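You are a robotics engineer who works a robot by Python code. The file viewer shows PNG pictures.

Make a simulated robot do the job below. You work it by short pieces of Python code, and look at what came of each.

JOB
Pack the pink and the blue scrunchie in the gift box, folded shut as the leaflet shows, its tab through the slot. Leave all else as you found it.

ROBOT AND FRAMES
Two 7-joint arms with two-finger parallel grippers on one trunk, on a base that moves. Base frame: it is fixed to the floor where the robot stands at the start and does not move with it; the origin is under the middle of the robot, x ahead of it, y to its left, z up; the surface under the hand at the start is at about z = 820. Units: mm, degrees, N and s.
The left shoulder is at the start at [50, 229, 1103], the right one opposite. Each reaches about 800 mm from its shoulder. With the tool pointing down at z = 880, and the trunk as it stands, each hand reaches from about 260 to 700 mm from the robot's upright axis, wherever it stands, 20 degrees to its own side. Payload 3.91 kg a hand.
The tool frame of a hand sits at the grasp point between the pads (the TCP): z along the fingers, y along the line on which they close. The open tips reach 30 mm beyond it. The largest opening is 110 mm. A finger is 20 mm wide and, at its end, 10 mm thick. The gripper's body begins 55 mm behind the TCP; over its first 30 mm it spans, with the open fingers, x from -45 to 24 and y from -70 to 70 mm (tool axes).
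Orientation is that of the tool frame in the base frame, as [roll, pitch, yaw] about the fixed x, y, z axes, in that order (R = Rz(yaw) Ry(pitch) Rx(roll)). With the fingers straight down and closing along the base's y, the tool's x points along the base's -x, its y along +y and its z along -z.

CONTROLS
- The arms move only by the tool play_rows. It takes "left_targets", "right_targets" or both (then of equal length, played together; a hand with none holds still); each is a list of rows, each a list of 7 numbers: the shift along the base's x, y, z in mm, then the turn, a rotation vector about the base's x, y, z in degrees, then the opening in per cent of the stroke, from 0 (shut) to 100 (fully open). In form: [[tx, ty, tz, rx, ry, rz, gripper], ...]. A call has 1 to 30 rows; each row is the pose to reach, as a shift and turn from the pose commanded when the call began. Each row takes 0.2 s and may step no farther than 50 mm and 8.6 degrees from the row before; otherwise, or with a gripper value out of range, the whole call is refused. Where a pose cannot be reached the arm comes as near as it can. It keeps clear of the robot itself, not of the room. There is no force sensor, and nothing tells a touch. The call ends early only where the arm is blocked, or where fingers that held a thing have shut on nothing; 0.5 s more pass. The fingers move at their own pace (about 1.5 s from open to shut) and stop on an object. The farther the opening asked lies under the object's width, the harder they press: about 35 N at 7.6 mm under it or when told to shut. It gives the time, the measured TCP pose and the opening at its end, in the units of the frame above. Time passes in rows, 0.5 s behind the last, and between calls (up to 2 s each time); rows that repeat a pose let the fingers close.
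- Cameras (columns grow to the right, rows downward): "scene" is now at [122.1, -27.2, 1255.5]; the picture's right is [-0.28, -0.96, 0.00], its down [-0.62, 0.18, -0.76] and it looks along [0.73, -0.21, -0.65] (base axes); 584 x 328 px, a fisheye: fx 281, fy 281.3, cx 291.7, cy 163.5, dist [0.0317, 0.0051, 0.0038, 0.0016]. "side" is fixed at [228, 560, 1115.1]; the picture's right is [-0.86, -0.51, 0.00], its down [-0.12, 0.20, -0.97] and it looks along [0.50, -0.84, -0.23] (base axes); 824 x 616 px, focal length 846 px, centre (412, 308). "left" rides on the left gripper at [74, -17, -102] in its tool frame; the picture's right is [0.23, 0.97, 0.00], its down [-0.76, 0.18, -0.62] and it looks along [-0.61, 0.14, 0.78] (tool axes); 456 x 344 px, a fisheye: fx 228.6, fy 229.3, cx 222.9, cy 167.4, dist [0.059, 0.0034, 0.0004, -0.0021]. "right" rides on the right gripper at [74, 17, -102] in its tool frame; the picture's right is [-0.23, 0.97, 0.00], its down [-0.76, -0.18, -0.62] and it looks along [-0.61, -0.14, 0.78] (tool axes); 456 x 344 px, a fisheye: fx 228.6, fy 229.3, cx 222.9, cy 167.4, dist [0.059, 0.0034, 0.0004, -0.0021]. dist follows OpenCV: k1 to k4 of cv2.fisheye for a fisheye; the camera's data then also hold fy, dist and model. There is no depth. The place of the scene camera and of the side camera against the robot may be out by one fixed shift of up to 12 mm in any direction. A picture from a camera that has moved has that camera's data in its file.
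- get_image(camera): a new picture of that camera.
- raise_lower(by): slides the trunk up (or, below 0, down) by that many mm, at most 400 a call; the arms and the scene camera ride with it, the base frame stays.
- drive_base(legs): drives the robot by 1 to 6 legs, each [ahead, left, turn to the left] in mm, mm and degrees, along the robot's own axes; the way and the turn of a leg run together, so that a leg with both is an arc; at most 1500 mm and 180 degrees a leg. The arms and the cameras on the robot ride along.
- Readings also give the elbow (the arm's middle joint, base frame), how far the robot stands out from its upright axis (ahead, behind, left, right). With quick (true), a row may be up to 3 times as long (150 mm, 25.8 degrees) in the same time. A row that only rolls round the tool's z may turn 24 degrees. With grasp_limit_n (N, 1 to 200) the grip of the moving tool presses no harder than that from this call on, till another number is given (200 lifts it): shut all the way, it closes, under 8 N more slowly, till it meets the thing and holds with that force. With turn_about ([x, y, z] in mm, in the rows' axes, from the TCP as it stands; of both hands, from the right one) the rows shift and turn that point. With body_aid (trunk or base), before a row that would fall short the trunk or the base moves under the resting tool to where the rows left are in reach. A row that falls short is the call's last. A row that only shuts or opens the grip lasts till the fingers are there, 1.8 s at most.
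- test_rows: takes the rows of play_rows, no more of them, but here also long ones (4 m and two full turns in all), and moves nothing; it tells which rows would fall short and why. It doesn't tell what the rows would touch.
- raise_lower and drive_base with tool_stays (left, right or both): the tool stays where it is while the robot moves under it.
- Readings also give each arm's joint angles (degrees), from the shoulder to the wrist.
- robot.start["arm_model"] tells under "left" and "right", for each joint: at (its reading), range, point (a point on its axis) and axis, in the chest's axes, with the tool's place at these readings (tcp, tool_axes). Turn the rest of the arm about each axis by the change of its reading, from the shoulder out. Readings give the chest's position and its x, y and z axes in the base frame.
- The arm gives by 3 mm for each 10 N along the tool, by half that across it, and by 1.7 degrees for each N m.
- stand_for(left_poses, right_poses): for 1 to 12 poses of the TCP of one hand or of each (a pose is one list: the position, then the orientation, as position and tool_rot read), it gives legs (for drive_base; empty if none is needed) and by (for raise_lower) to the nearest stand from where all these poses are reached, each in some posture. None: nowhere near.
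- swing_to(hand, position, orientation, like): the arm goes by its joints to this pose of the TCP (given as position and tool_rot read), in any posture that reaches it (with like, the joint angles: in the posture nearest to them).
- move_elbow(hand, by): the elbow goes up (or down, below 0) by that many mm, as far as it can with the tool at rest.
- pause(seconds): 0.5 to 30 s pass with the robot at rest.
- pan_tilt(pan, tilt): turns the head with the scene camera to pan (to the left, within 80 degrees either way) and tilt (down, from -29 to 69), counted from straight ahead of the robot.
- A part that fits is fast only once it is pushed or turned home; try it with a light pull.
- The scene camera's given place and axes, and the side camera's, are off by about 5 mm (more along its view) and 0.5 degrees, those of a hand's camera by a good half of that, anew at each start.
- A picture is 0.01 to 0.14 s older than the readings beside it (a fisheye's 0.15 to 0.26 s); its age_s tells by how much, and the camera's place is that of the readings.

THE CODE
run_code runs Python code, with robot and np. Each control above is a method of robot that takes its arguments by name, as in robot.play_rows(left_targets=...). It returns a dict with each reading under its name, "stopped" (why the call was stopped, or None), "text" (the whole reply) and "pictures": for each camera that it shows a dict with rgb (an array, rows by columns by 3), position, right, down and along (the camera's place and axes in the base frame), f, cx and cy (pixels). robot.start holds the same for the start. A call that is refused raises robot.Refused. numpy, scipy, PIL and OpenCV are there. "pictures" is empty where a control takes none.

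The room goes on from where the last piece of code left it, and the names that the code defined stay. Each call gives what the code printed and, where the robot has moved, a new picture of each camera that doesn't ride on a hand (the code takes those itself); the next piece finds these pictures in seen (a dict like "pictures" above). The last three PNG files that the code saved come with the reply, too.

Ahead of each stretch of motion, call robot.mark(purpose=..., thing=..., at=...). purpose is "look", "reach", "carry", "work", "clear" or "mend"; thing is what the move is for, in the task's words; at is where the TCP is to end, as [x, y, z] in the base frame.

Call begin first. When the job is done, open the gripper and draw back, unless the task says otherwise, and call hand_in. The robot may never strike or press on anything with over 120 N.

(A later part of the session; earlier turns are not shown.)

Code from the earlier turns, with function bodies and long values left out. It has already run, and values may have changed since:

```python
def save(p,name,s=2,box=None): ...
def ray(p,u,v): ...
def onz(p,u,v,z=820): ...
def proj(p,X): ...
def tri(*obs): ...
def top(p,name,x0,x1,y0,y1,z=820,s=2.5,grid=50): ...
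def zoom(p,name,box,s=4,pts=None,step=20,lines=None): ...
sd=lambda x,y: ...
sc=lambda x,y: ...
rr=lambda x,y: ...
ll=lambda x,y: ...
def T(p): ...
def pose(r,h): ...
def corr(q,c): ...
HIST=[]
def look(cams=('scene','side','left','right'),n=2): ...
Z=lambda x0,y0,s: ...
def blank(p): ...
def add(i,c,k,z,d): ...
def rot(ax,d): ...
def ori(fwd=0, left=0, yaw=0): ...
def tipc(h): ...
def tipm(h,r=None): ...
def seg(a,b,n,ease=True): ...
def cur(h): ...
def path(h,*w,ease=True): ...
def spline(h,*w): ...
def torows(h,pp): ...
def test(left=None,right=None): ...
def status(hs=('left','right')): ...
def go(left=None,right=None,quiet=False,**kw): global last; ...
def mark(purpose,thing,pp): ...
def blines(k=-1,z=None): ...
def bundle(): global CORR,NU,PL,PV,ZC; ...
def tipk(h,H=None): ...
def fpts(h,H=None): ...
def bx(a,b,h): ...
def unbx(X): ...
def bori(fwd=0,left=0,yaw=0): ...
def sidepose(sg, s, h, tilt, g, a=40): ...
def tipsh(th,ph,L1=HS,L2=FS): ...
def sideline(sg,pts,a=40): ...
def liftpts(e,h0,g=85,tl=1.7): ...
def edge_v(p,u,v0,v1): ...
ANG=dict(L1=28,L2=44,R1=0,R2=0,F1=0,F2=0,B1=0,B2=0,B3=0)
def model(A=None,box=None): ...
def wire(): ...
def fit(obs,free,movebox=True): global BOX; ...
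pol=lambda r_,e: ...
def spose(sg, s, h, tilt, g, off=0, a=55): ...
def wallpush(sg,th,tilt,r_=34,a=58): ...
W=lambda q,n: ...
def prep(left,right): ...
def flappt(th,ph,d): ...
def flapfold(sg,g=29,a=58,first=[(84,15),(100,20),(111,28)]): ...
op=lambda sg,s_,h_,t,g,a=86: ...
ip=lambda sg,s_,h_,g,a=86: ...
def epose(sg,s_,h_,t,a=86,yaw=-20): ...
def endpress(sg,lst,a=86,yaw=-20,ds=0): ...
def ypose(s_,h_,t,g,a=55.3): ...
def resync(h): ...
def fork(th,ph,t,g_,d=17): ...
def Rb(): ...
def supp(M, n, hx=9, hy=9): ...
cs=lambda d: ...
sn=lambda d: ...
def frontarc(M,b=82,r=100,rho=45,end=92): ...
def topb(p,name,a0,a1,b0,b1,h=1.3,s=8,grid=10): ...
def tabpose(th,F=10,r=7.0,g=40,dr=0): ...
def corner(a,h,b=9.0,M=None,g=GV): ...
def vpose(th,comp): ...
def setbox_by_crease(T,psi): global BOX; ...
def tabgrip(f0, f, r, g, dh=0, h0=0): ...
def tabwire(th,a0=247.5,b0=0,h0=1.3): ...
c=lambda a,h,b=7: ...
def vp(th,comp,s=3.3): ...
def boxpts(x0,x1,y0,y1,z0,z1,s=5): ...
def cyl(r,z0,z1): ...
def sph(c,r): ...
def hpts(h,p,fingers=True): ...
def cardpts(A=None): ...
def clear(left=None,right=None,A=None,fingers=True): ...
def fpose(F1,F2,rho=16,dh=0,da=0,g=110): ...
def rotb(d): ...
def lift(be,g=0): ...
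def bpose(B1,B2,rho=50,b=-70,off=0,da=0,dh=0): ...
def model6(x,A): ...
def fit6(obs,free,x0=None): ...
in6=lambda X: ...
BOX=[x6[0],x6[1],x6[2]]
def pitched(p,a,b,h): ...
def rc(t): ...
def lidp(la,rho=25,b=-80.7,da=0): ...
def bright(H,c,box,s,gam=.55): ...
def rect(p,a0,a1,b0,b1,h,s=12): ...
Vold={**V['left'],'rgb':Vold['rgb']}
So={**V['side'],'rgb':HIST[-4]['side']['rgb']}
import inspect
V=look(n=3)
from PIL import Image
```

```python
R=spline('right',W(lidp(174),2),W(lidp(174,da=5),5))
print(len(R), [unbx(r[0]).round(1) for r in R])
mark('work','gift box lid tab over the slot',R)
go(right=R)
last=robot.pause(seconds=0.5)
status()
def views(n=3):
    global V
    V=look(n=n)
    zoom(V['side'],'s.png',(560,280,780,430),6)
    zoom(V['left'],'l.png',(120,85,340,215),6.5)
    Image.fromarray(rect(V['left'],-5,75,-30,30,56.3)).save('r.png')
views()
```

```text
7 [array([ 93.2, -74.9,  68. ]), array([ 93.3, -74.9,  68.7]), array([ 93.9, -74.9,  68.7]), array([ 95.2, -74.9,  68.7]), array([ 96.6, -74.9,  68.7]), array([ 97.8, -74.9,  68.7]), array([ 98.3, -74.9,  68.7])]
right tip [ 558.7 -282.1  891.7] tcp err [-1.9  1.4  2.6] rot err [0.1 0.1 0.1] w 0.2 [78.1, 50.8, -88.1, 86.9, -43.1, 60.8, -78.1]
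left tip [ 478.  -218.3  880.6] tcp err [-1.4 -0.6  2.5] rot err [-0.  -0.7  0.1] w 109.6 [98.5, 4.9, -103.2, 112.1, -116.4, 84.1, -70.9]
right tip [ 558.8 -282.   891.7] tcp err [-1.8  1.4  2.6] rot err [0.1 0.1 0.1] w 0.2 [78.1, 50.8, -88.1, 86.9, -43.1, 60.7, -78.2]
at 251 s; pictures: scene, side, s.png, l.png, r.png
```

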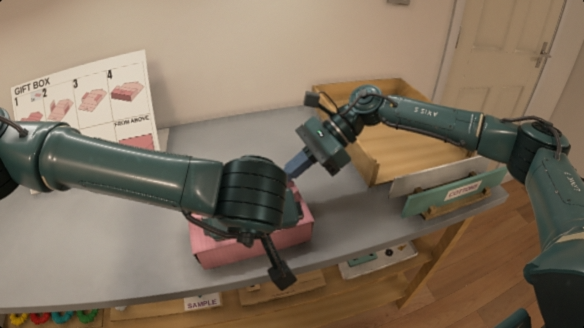

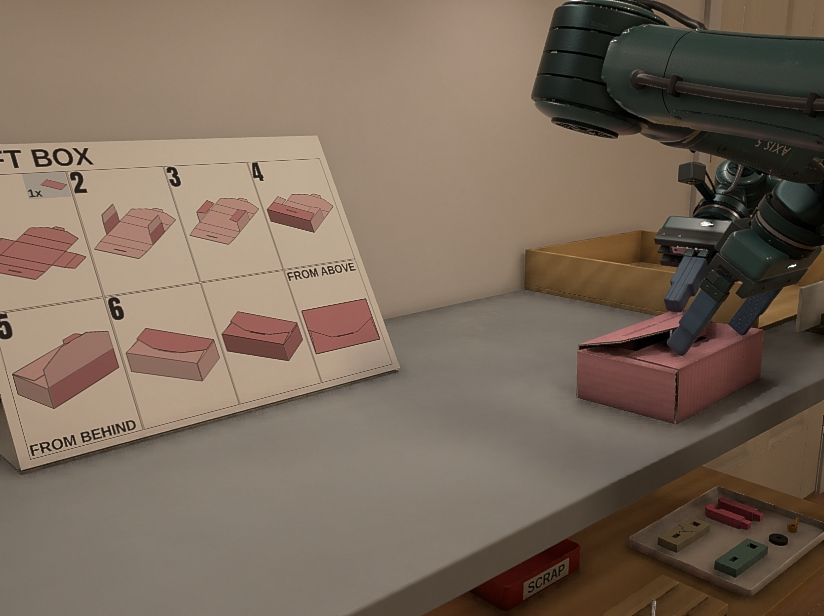

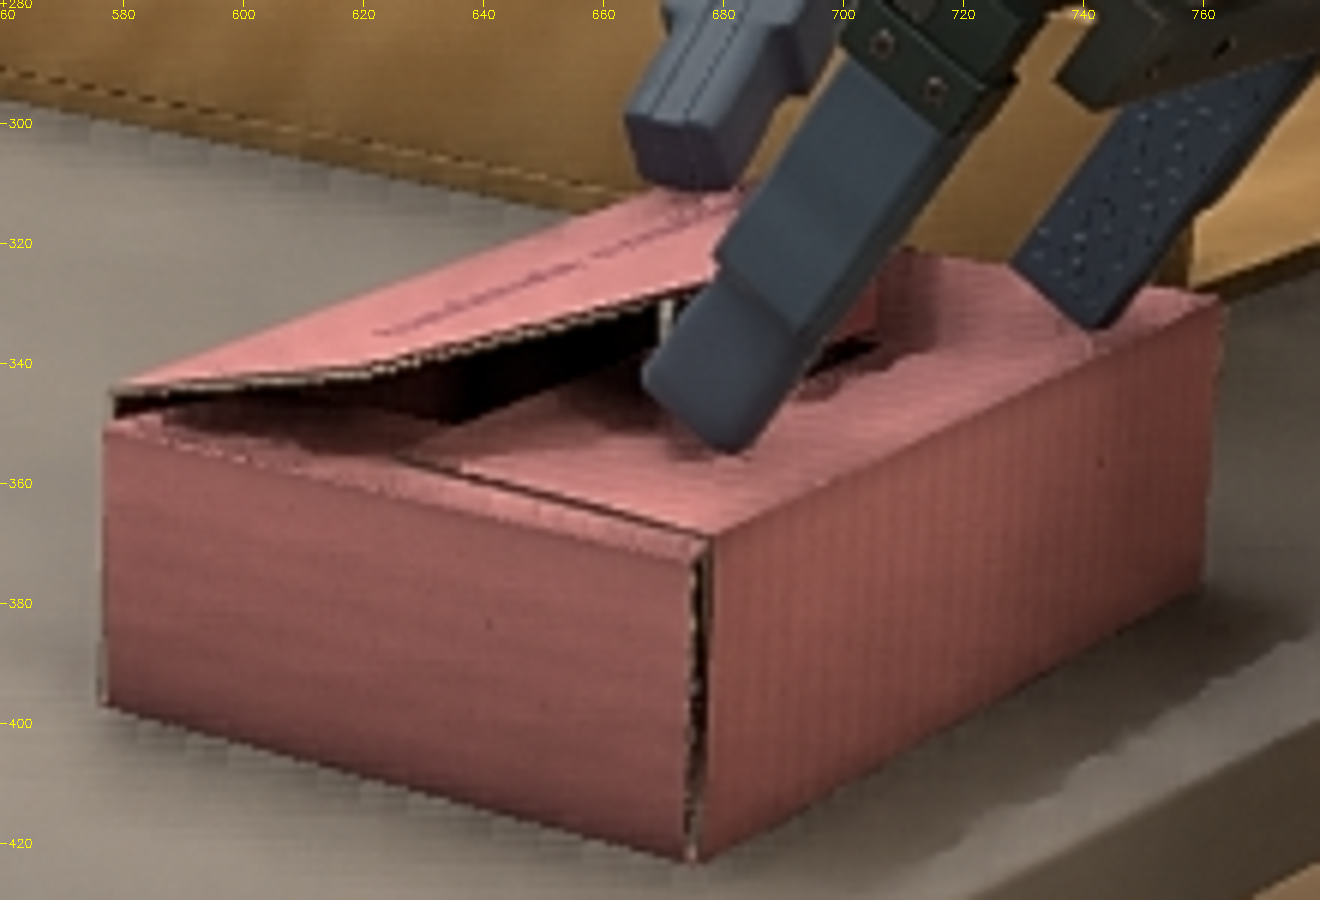

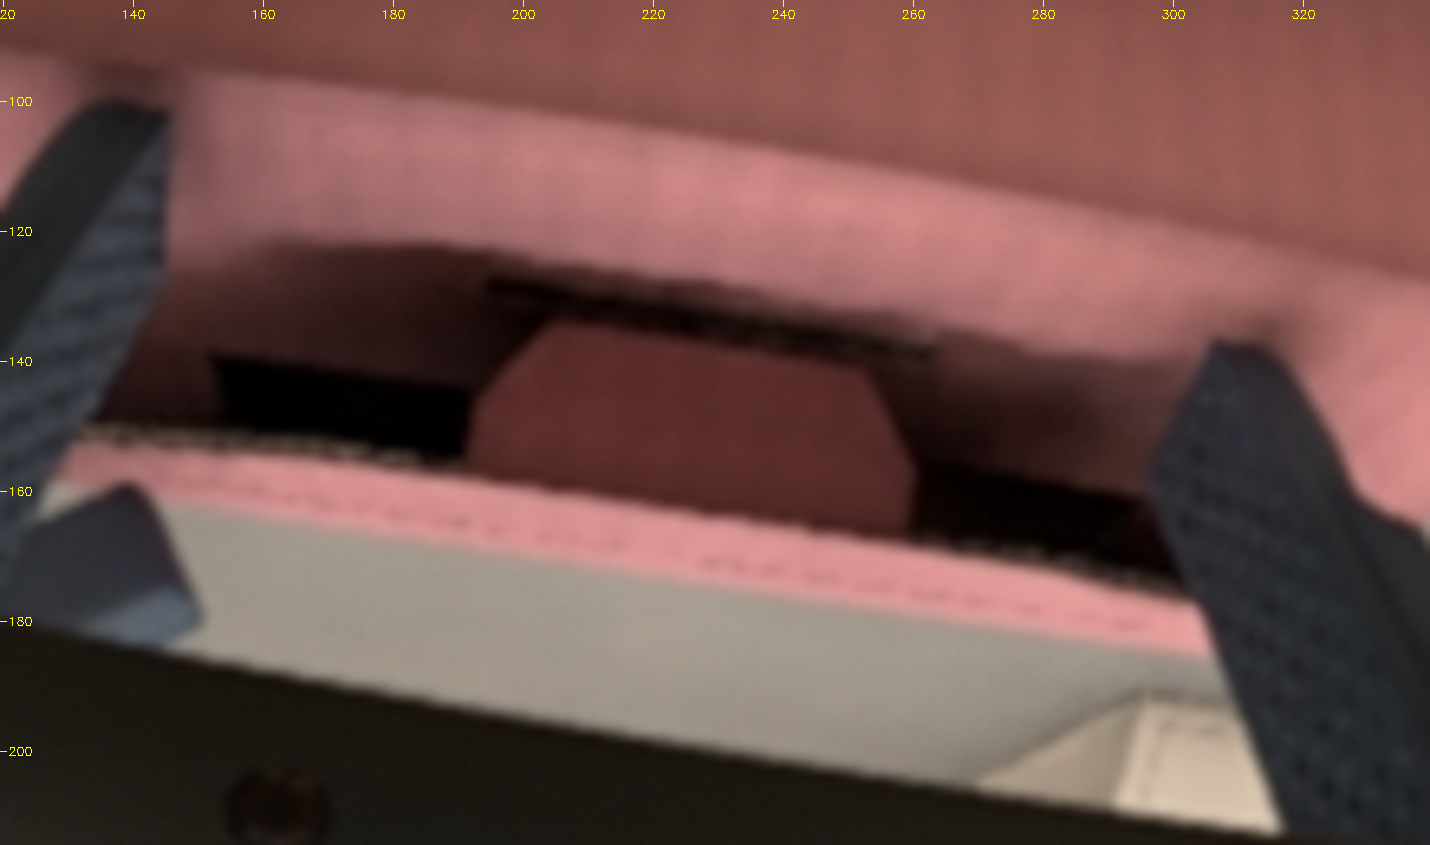

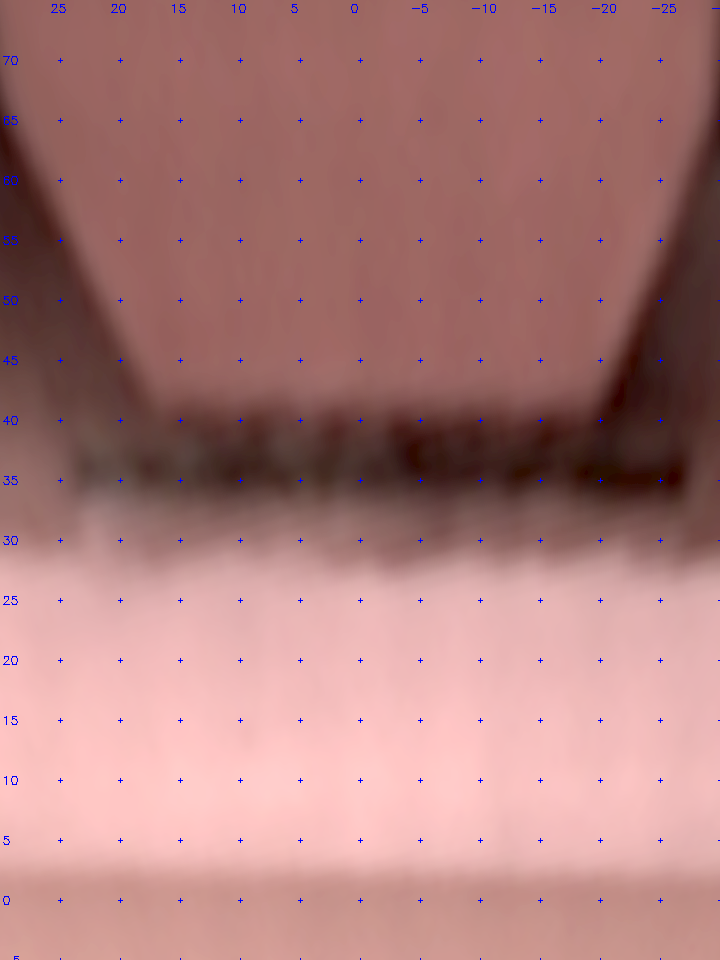

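```python
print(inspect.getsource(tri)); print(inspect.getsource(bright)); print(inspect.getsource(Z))
V=look(n=6)
im=bright(HIST[-1],'side',(655,305,735,365),14)
print(type(im))
a=np.array(im); b=np.array(bright(HIST[-3],'side',(655,305,735,365),14))
Image.fromarray(a).save('s.png'); Image.fromarray(b).save('s0.png')
Image.fromarray(np.array(bright(HIST[-1],'right',(100,40,400,300),4))).save('r.png')
```

```text
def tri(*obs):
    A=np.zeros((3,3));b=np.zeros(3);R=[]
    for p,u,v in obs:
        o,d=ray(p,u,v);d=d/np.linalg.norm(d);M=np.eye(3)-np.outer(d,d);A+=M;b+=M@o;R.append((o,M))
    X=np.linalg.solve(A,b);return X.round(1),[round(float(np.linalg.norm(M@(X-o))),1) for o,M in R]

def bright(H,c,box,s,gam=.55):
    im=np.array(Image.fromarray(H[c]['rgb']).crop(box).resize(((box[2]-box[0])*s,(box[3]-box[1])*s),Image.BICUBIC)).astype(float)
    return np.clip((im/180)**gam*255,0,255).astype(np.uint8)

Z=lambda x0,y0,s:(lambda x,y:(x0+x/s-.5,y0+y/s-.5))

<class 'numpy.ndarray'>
at 251 s; pictures: s.png, s0.png, r.png
```

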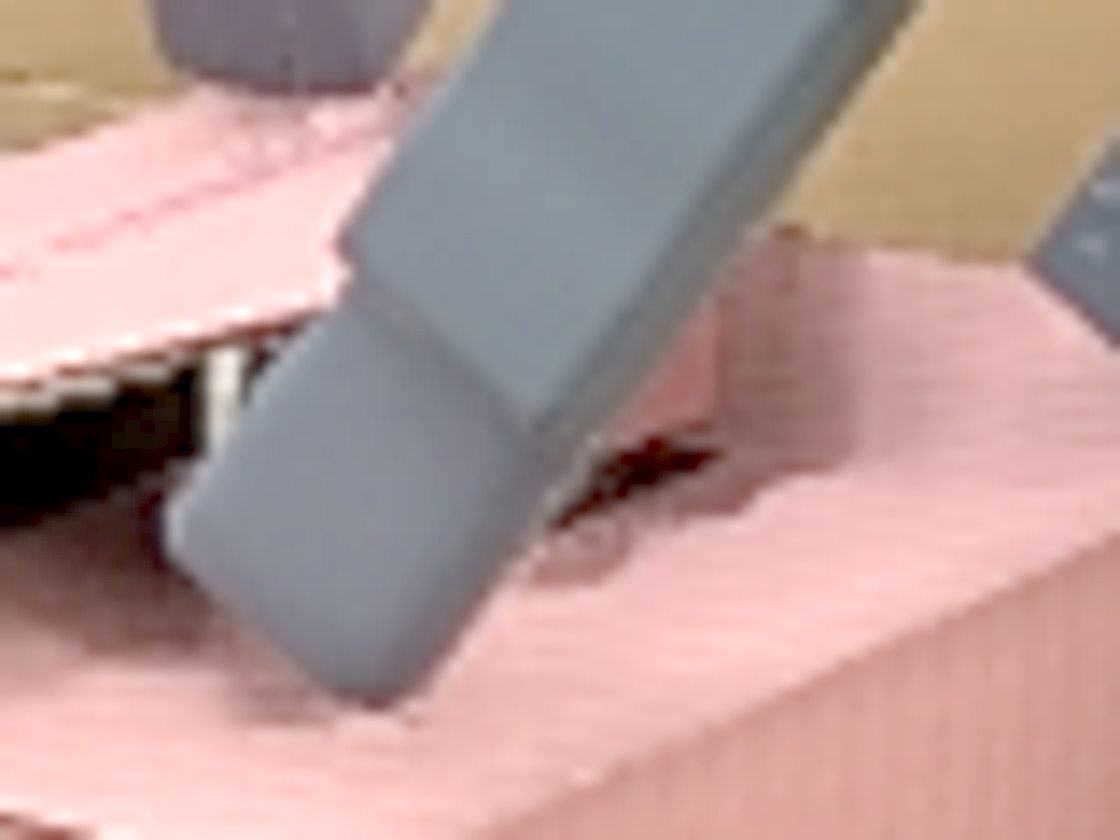

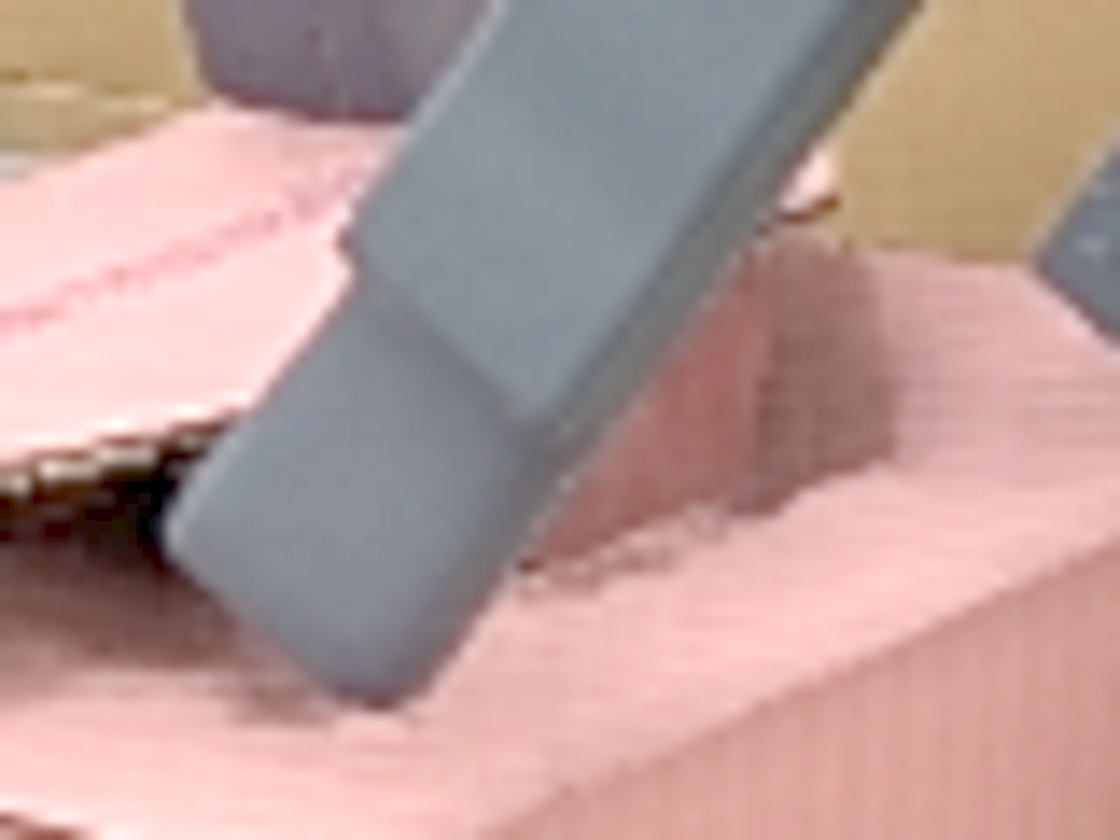

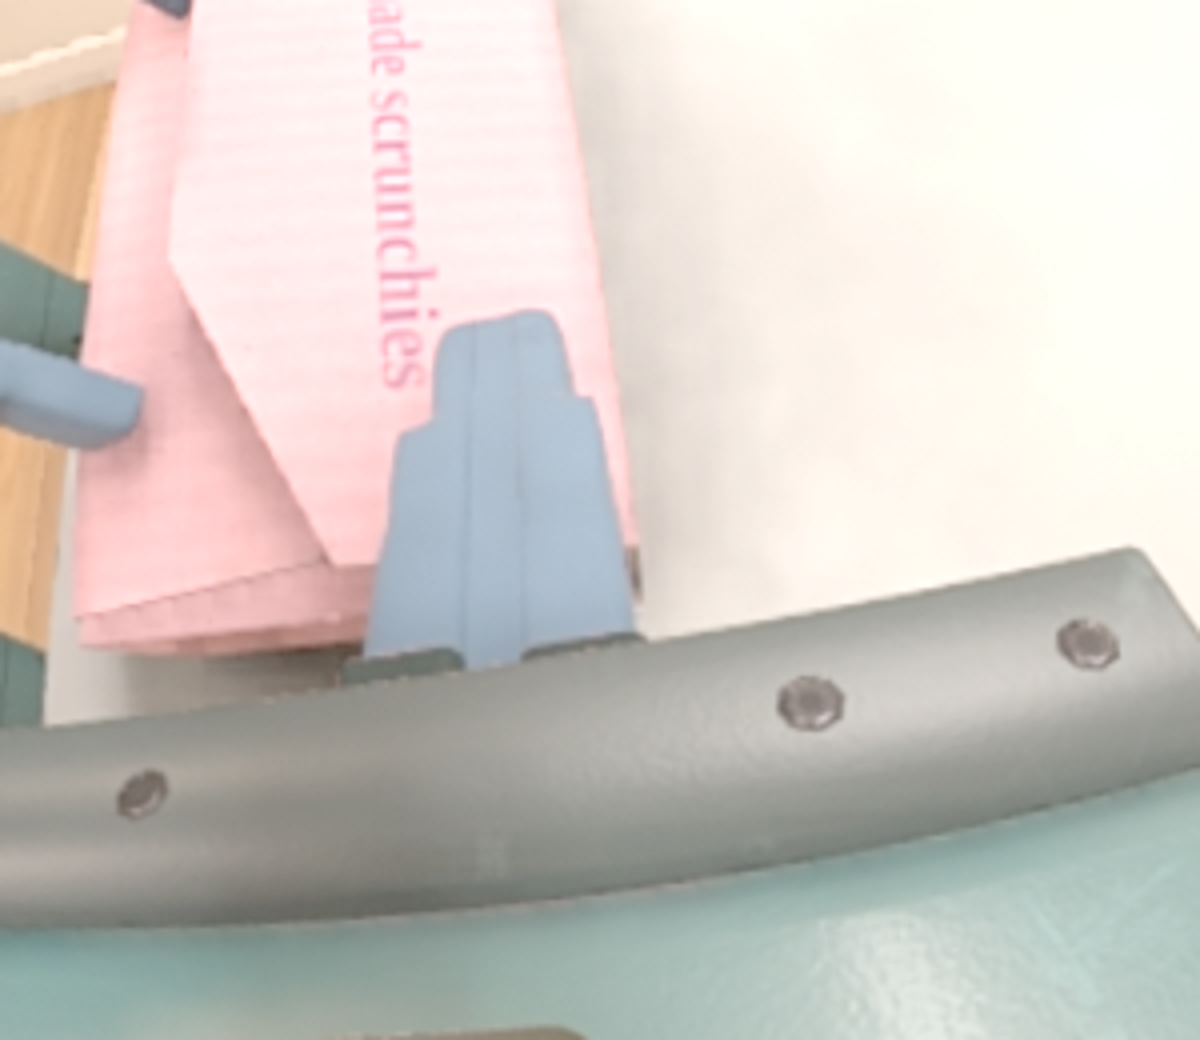

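```python
R=spline('right',W(lidp(175,da=6.2),2),W(lidp(180.5,da=6.3),4))
mark('work','gift box tab into the slot',R)
go(right=R,quiet=True)
last=robot.pause(seconds=0.5)
status()
views()
Image.fromarray(bright(HIST[-1],'side',(655,305,735,365),14)).save('s.png')
```

```text
left tip [ 479.8 -218.8  881.8] tcp err [ 0.4 -1.1  3.7] rot err [-0.  -0.7  0.1] w 109.6 [98.5, 4.9, -103.2, 112.1, -116.5, 84.1, -70.9]
right tip [ 559.8 -281.7  890.2] tcp err [-1.9  1.6  3.9] rot err [ 0.1  0.  -0.1] w 0.2 [77.8, 50.6, -88.1, 86.5, -43.1, 60.7, -78.5]
at 253 s; pictures: scene, side, l.png, r.png, s.png
```

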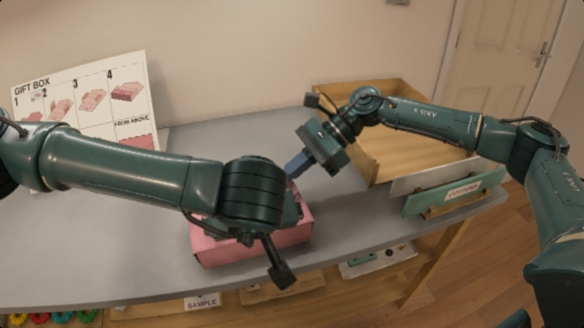

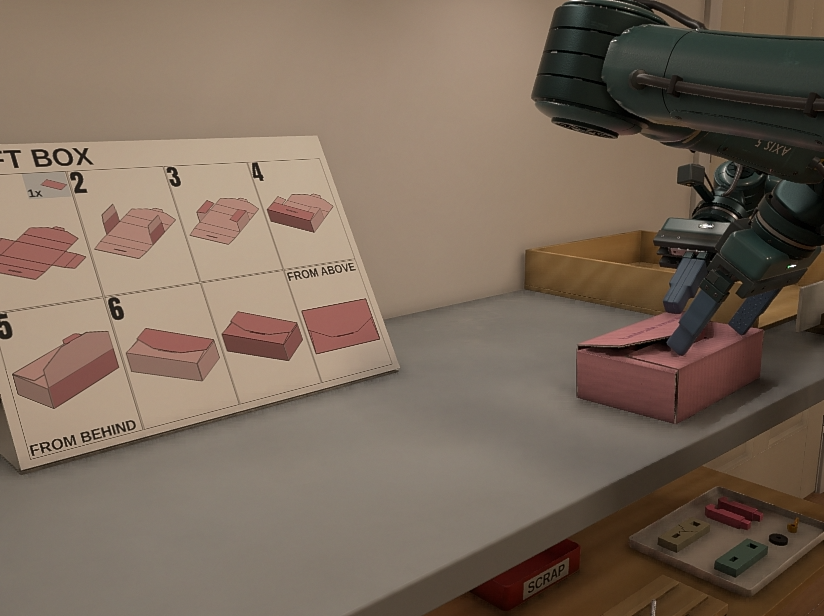

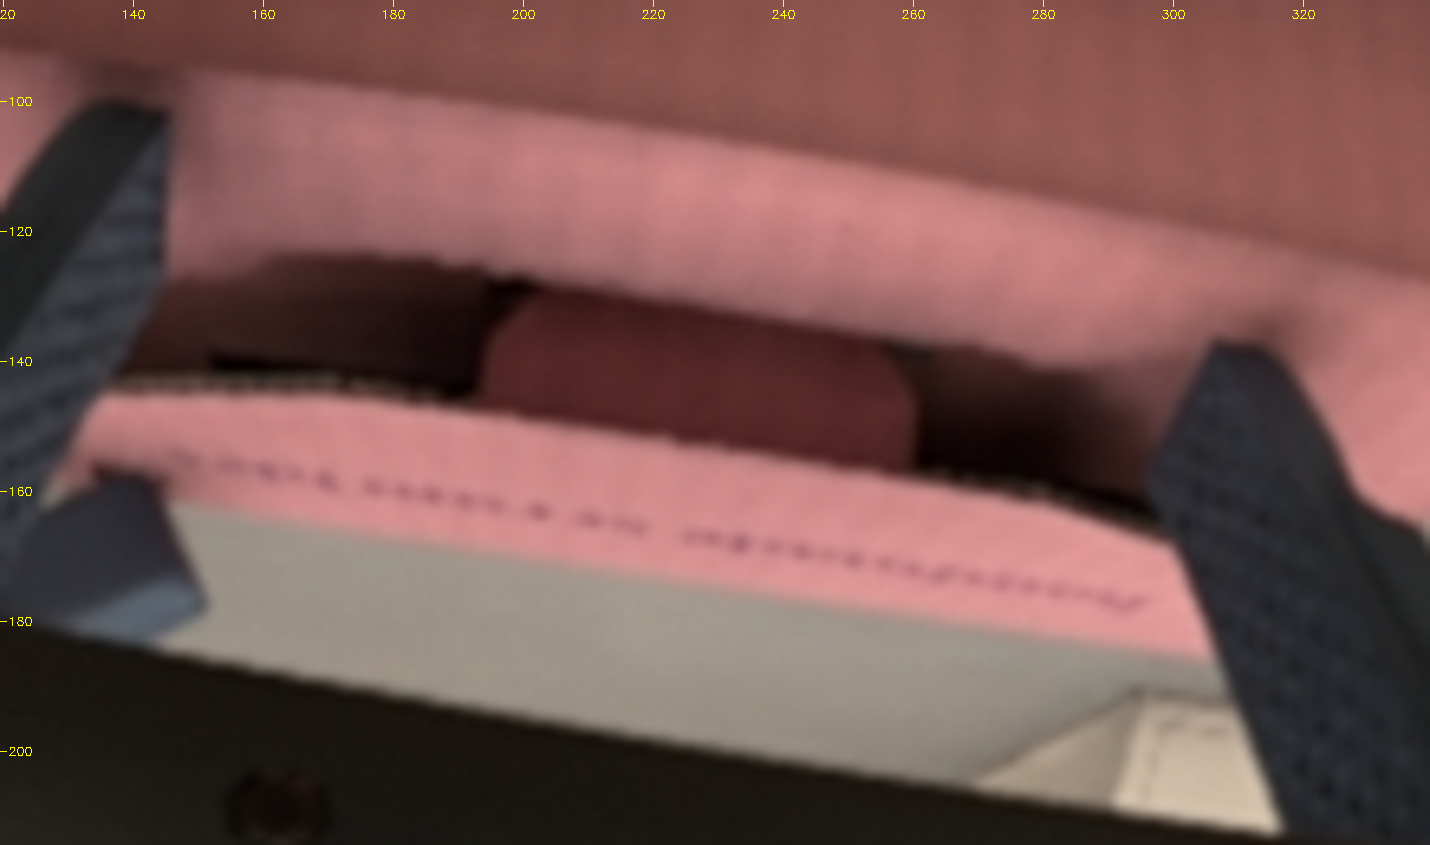

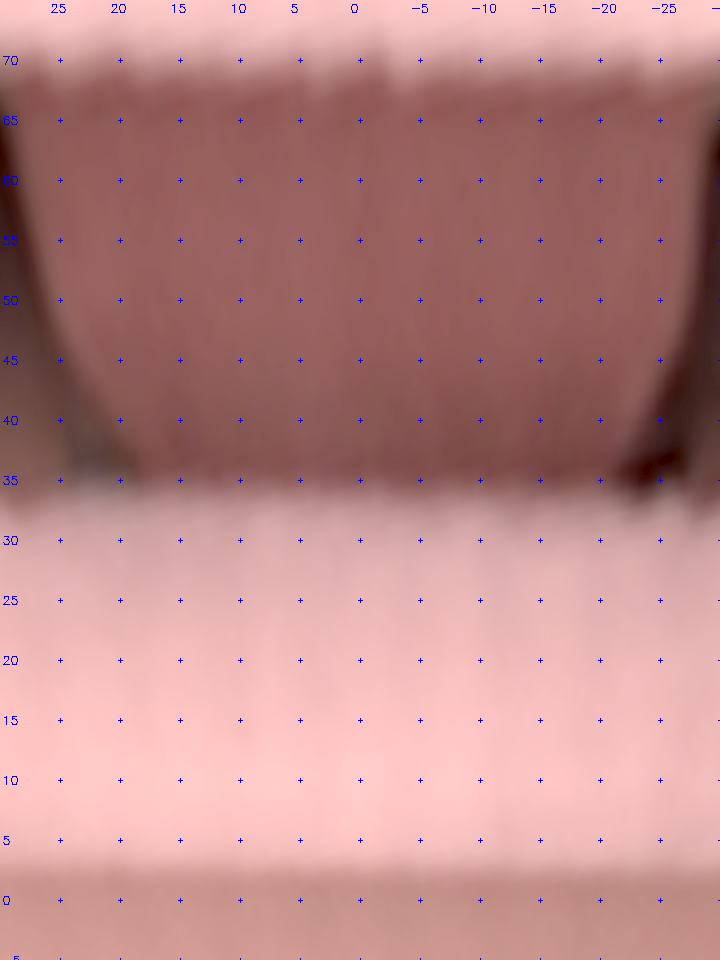

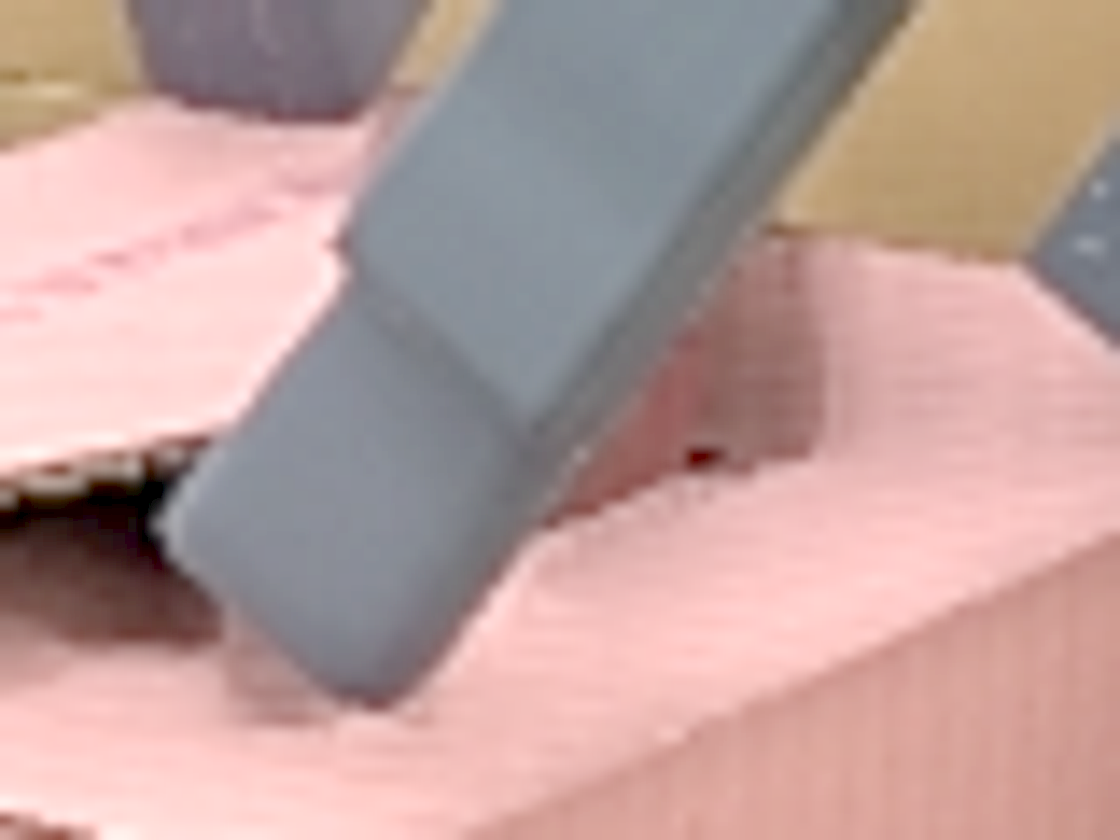

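```python
R=spline('right',W(lidp(190,da=5.3),6))
mark('work','gift box tab into the slot',R)
go(right=R,quiet=True)
last=robot.pause(seconds=0.5)
status()
views()
```

```text
left tip [ 480.  -218.9  881.8] tcp err [ 0.5 -1.1  3.7] rot err [-0.  -0.8  0.1] w 109.6 [98.5, 4.9, -103.3, 112.1, -116.5, 84.1, -70.9]
right tip [ 559.6 -280.   887.4] tcp err [-1.4  3.3  5.2] rot err [ 0.3 -0.1 -0. ] w 0.2 [77.3, 50.5, -88.0, 86.6, -43.1, 60.2, -78.9]
at 254 s; pictures: scene, side, s.png, l.png, r.png
```

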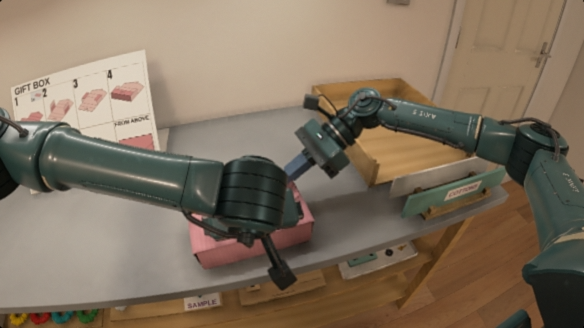

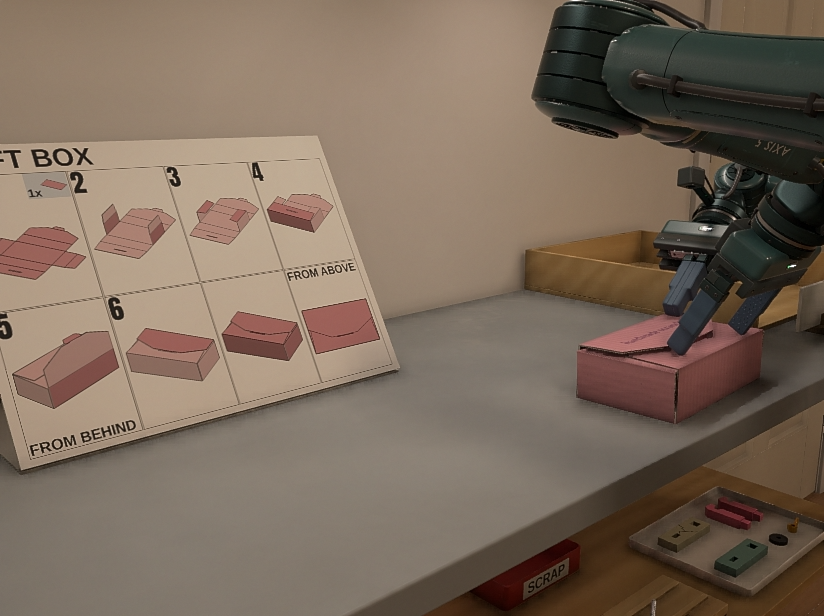

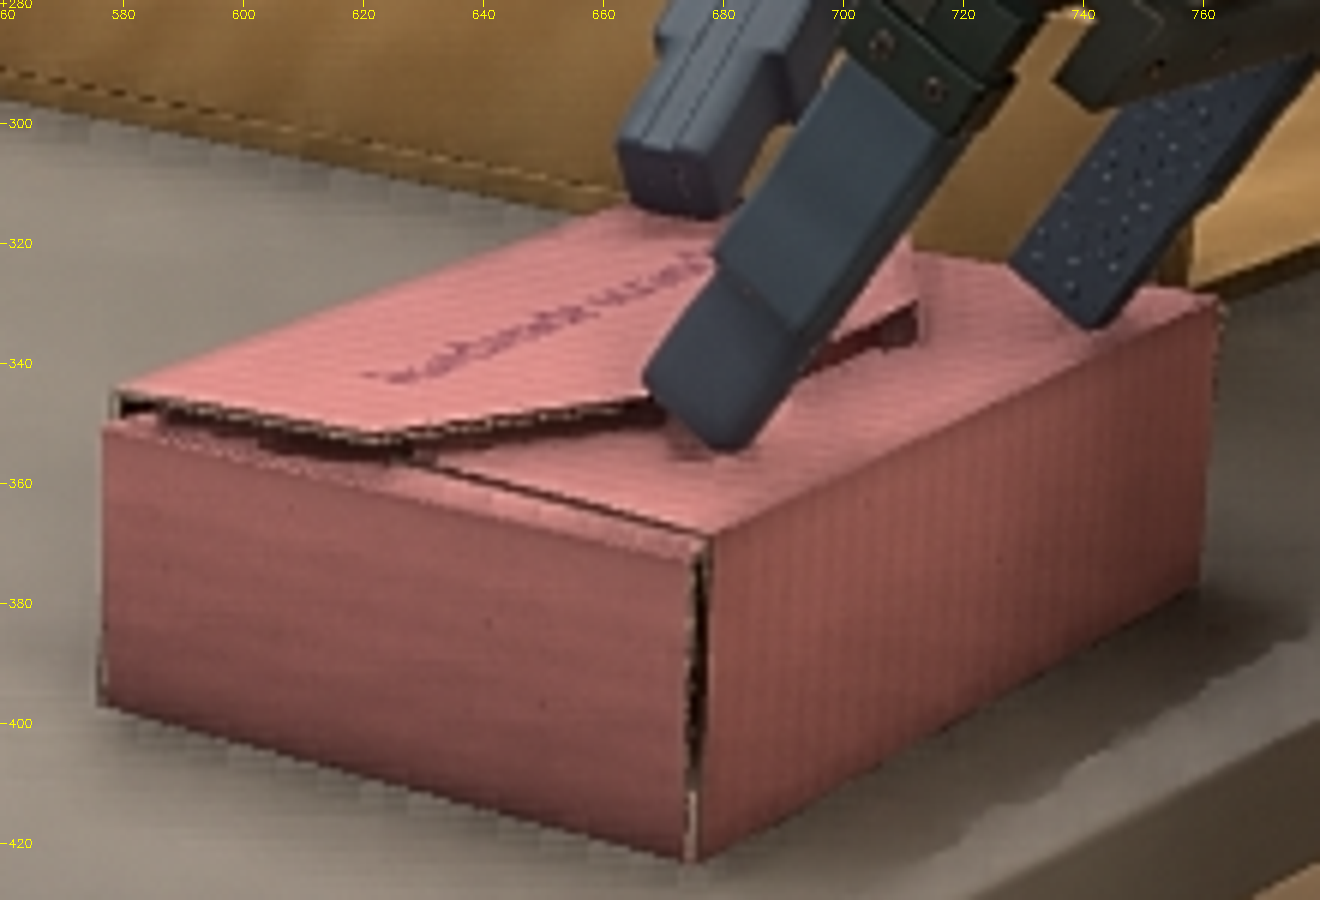

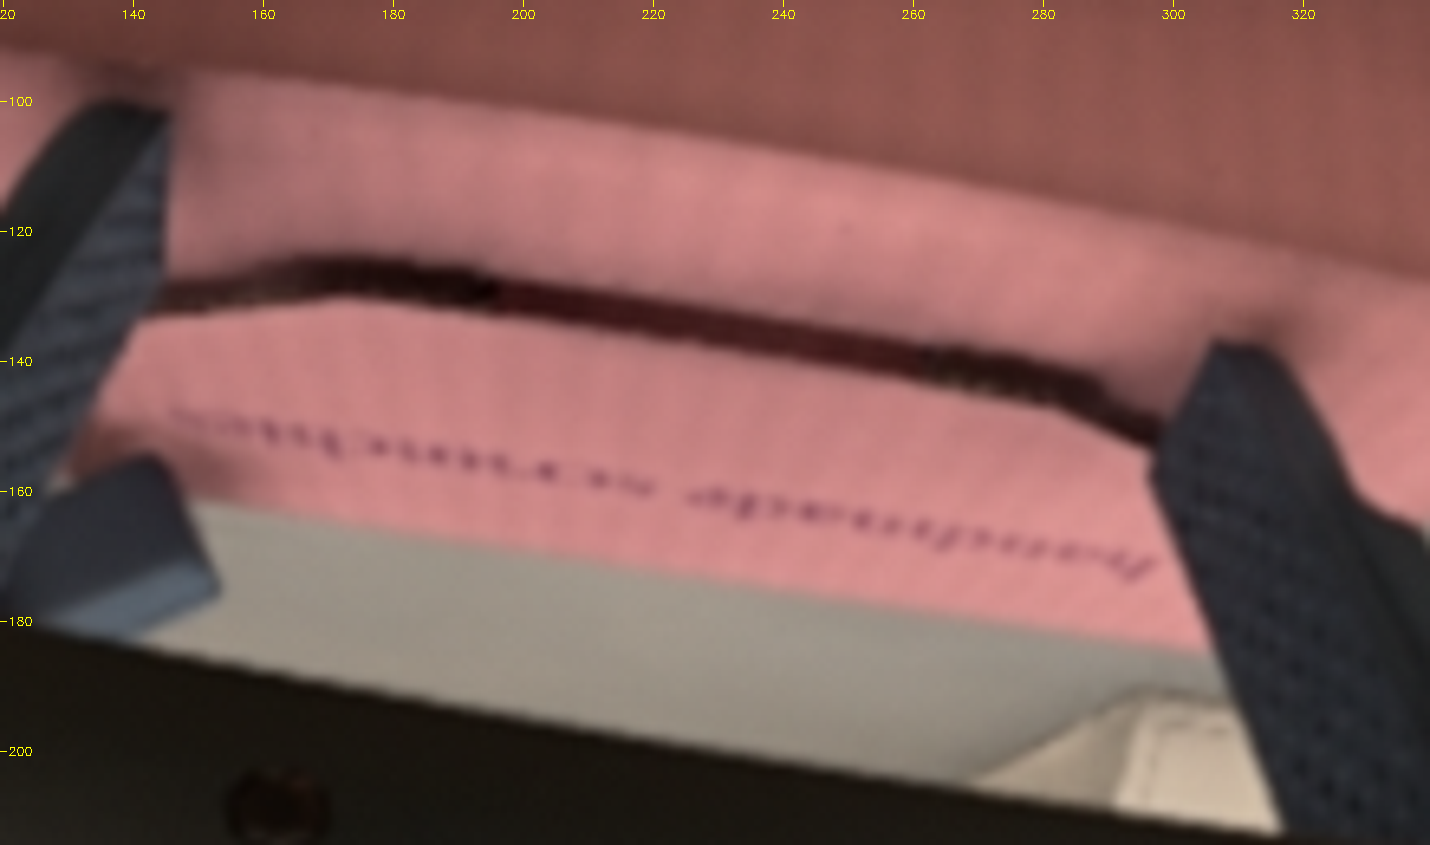

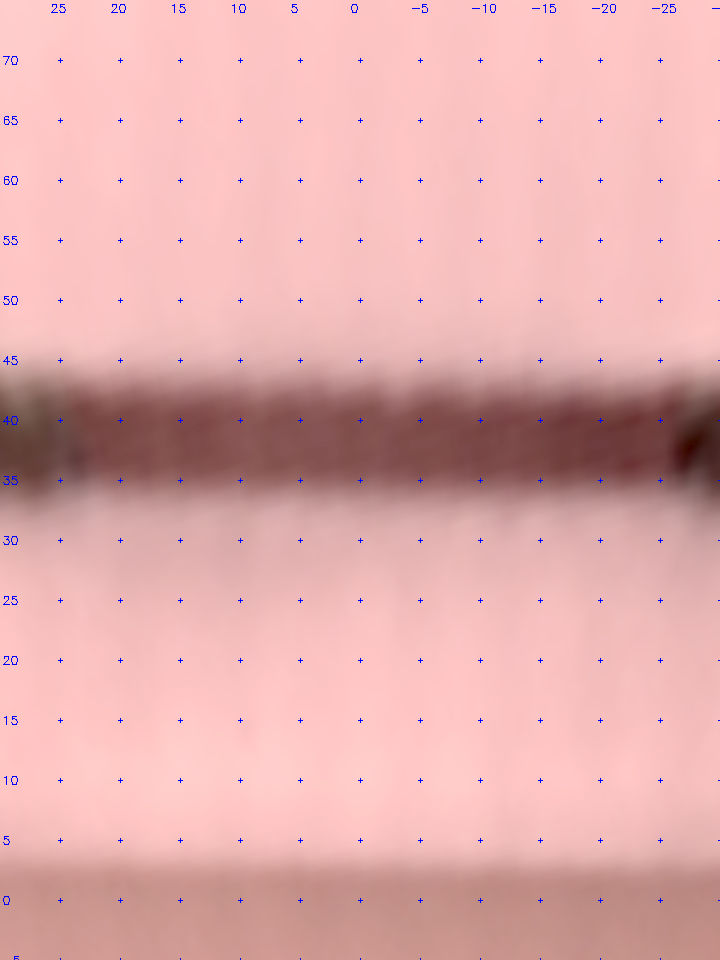

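```python
R=spline('right',W(lidp(193,da=3.5),4))
R=R+[R[-1]]*6
pl,Ml,gl=cur('left')
L=[(pl,Ml,gl)]*3+path('left',(pl+Rb()@np.array([-2,0,14]),None,None,7))
mark('work','gift box tab home in the slot',R)
go(left=L,right=R,quiet=True)
last=robot.pause(seconds=0.5)
status()
views()
```

```text
left tip [ 477.9 -218.4  890.6] tcp err [ 0.6 -0.5 -1.4] rot err [ 0.1 -0.4 -0. ] w 109.7 [99.5, 5.0, -102.1, 112.3, -114.8, 84.8, -71.5]
right tip [ 558.  -280.9  887. ] tcp err [-1.4  2.4  6. ] rot err [ 0.4 -0.1 -0. ] w 0.2 [77.1, 50.8, -87.9, 86.9, -43.0, 60.1, -79.0]
at 258 s; pictures: scene, side, s.png, l.png, r.png
```

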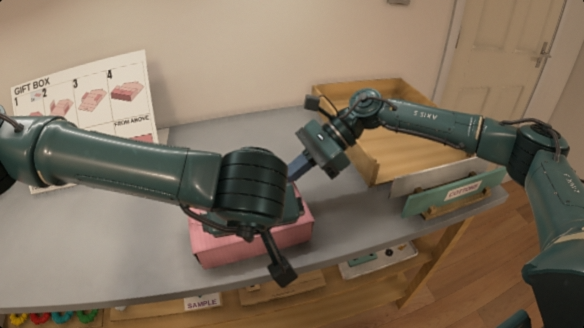

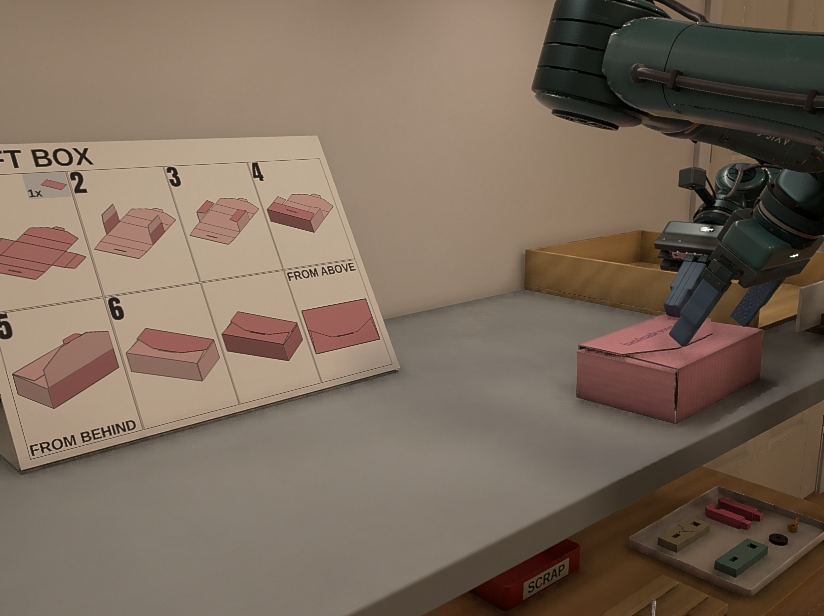

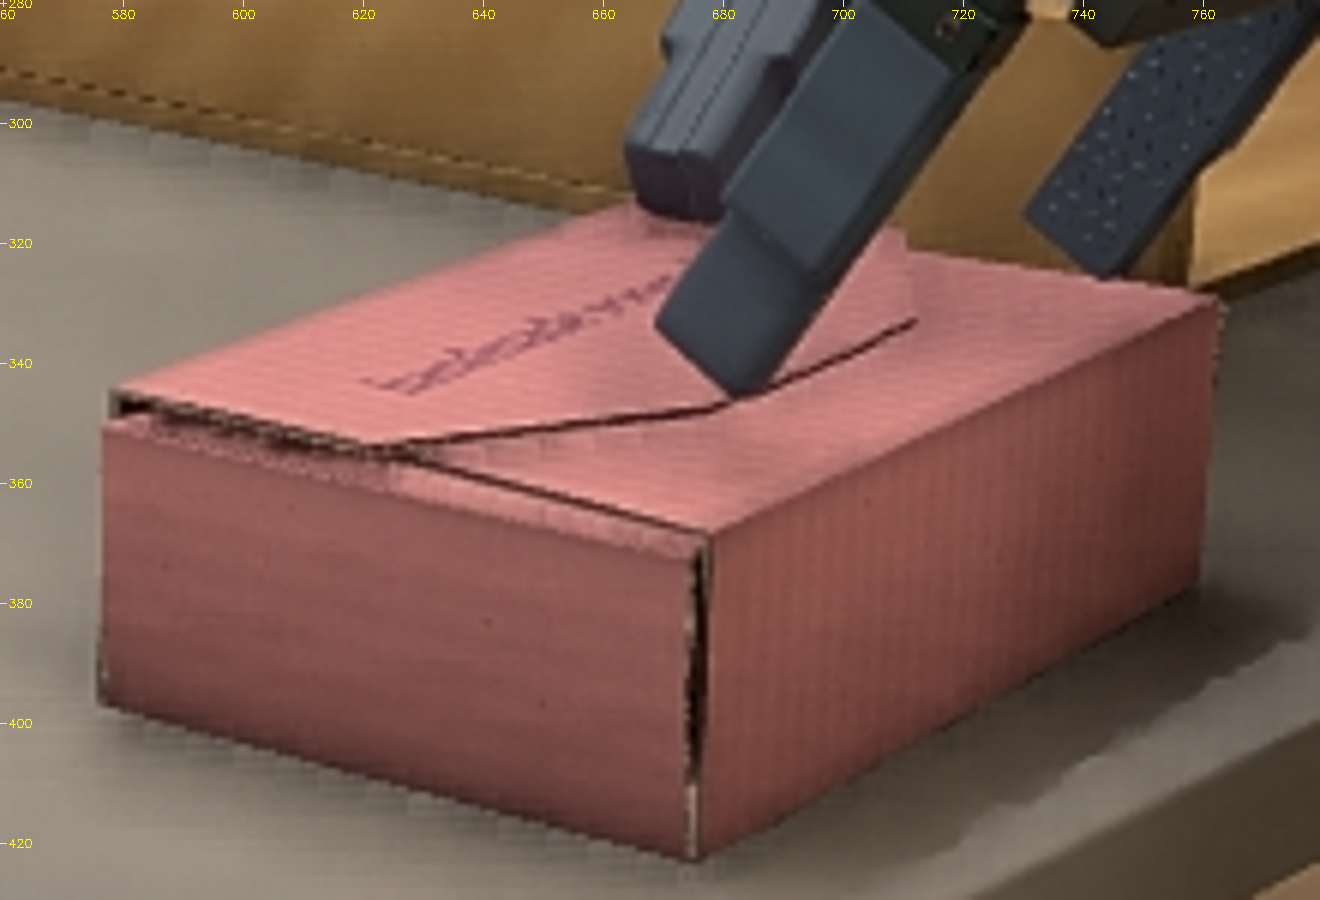

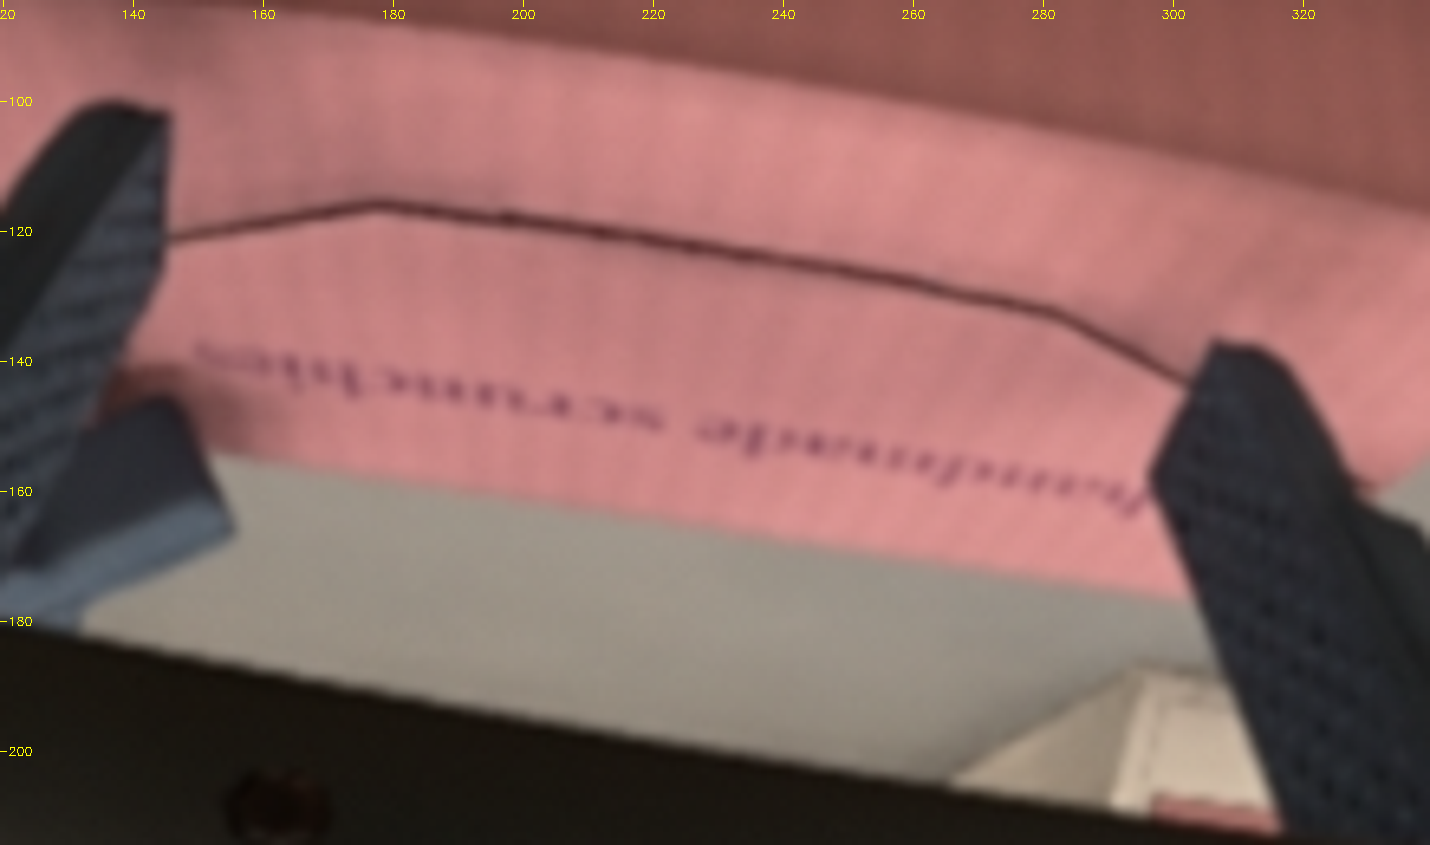

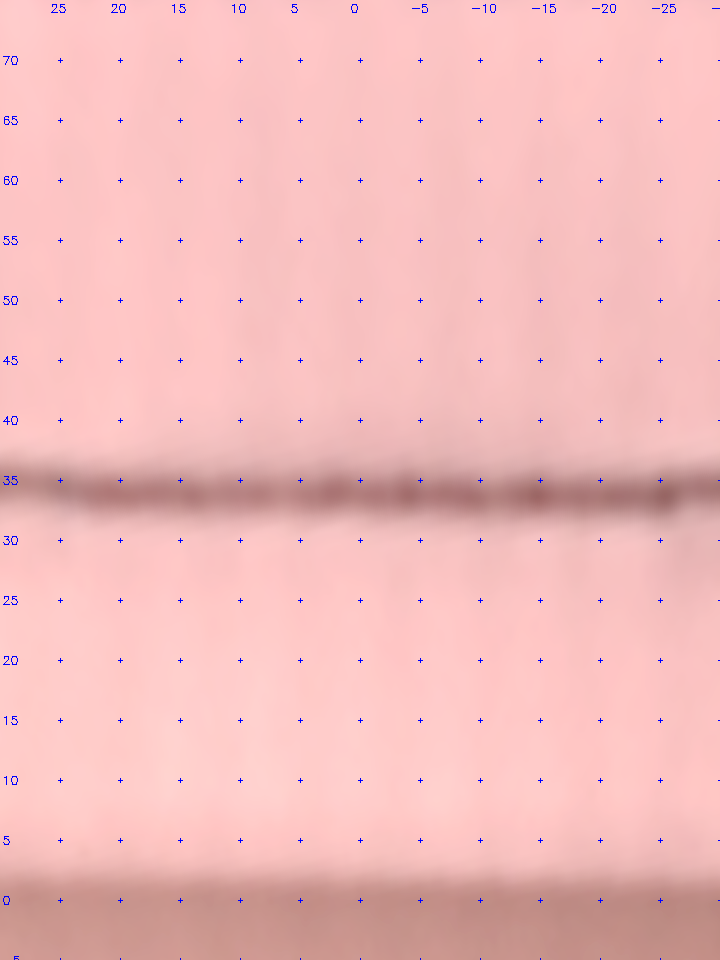

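```python
R=spline('right',W(lidp(168,da=3),8))
mark('clear','gift box lid',R)
go(right=R,quiet=True)
last=robot.pause(seconds=0.5)
status()
views()
```

```text
left tip [ 478.3 -218.6  890.4] tcp err [ 1.1 -0.7 -1.6] rot err [ 0.1 -0.3 -0. ] w 109.7 [99.5, 5.0, -102.1, 112.3, -114.8, 84.8, -71.5]
right tip [ 559.2 -283.   891. ] tcp err [ 0.1  0.6 -0.6] rot err [-0.2  0.1  0.1] w 0.2 [78.0, 50.8, -87.9, 87.1, -43.5, 60.7, -77.8]
at 260 s; pictures: scene, side, s.png, l.png, r.png
```

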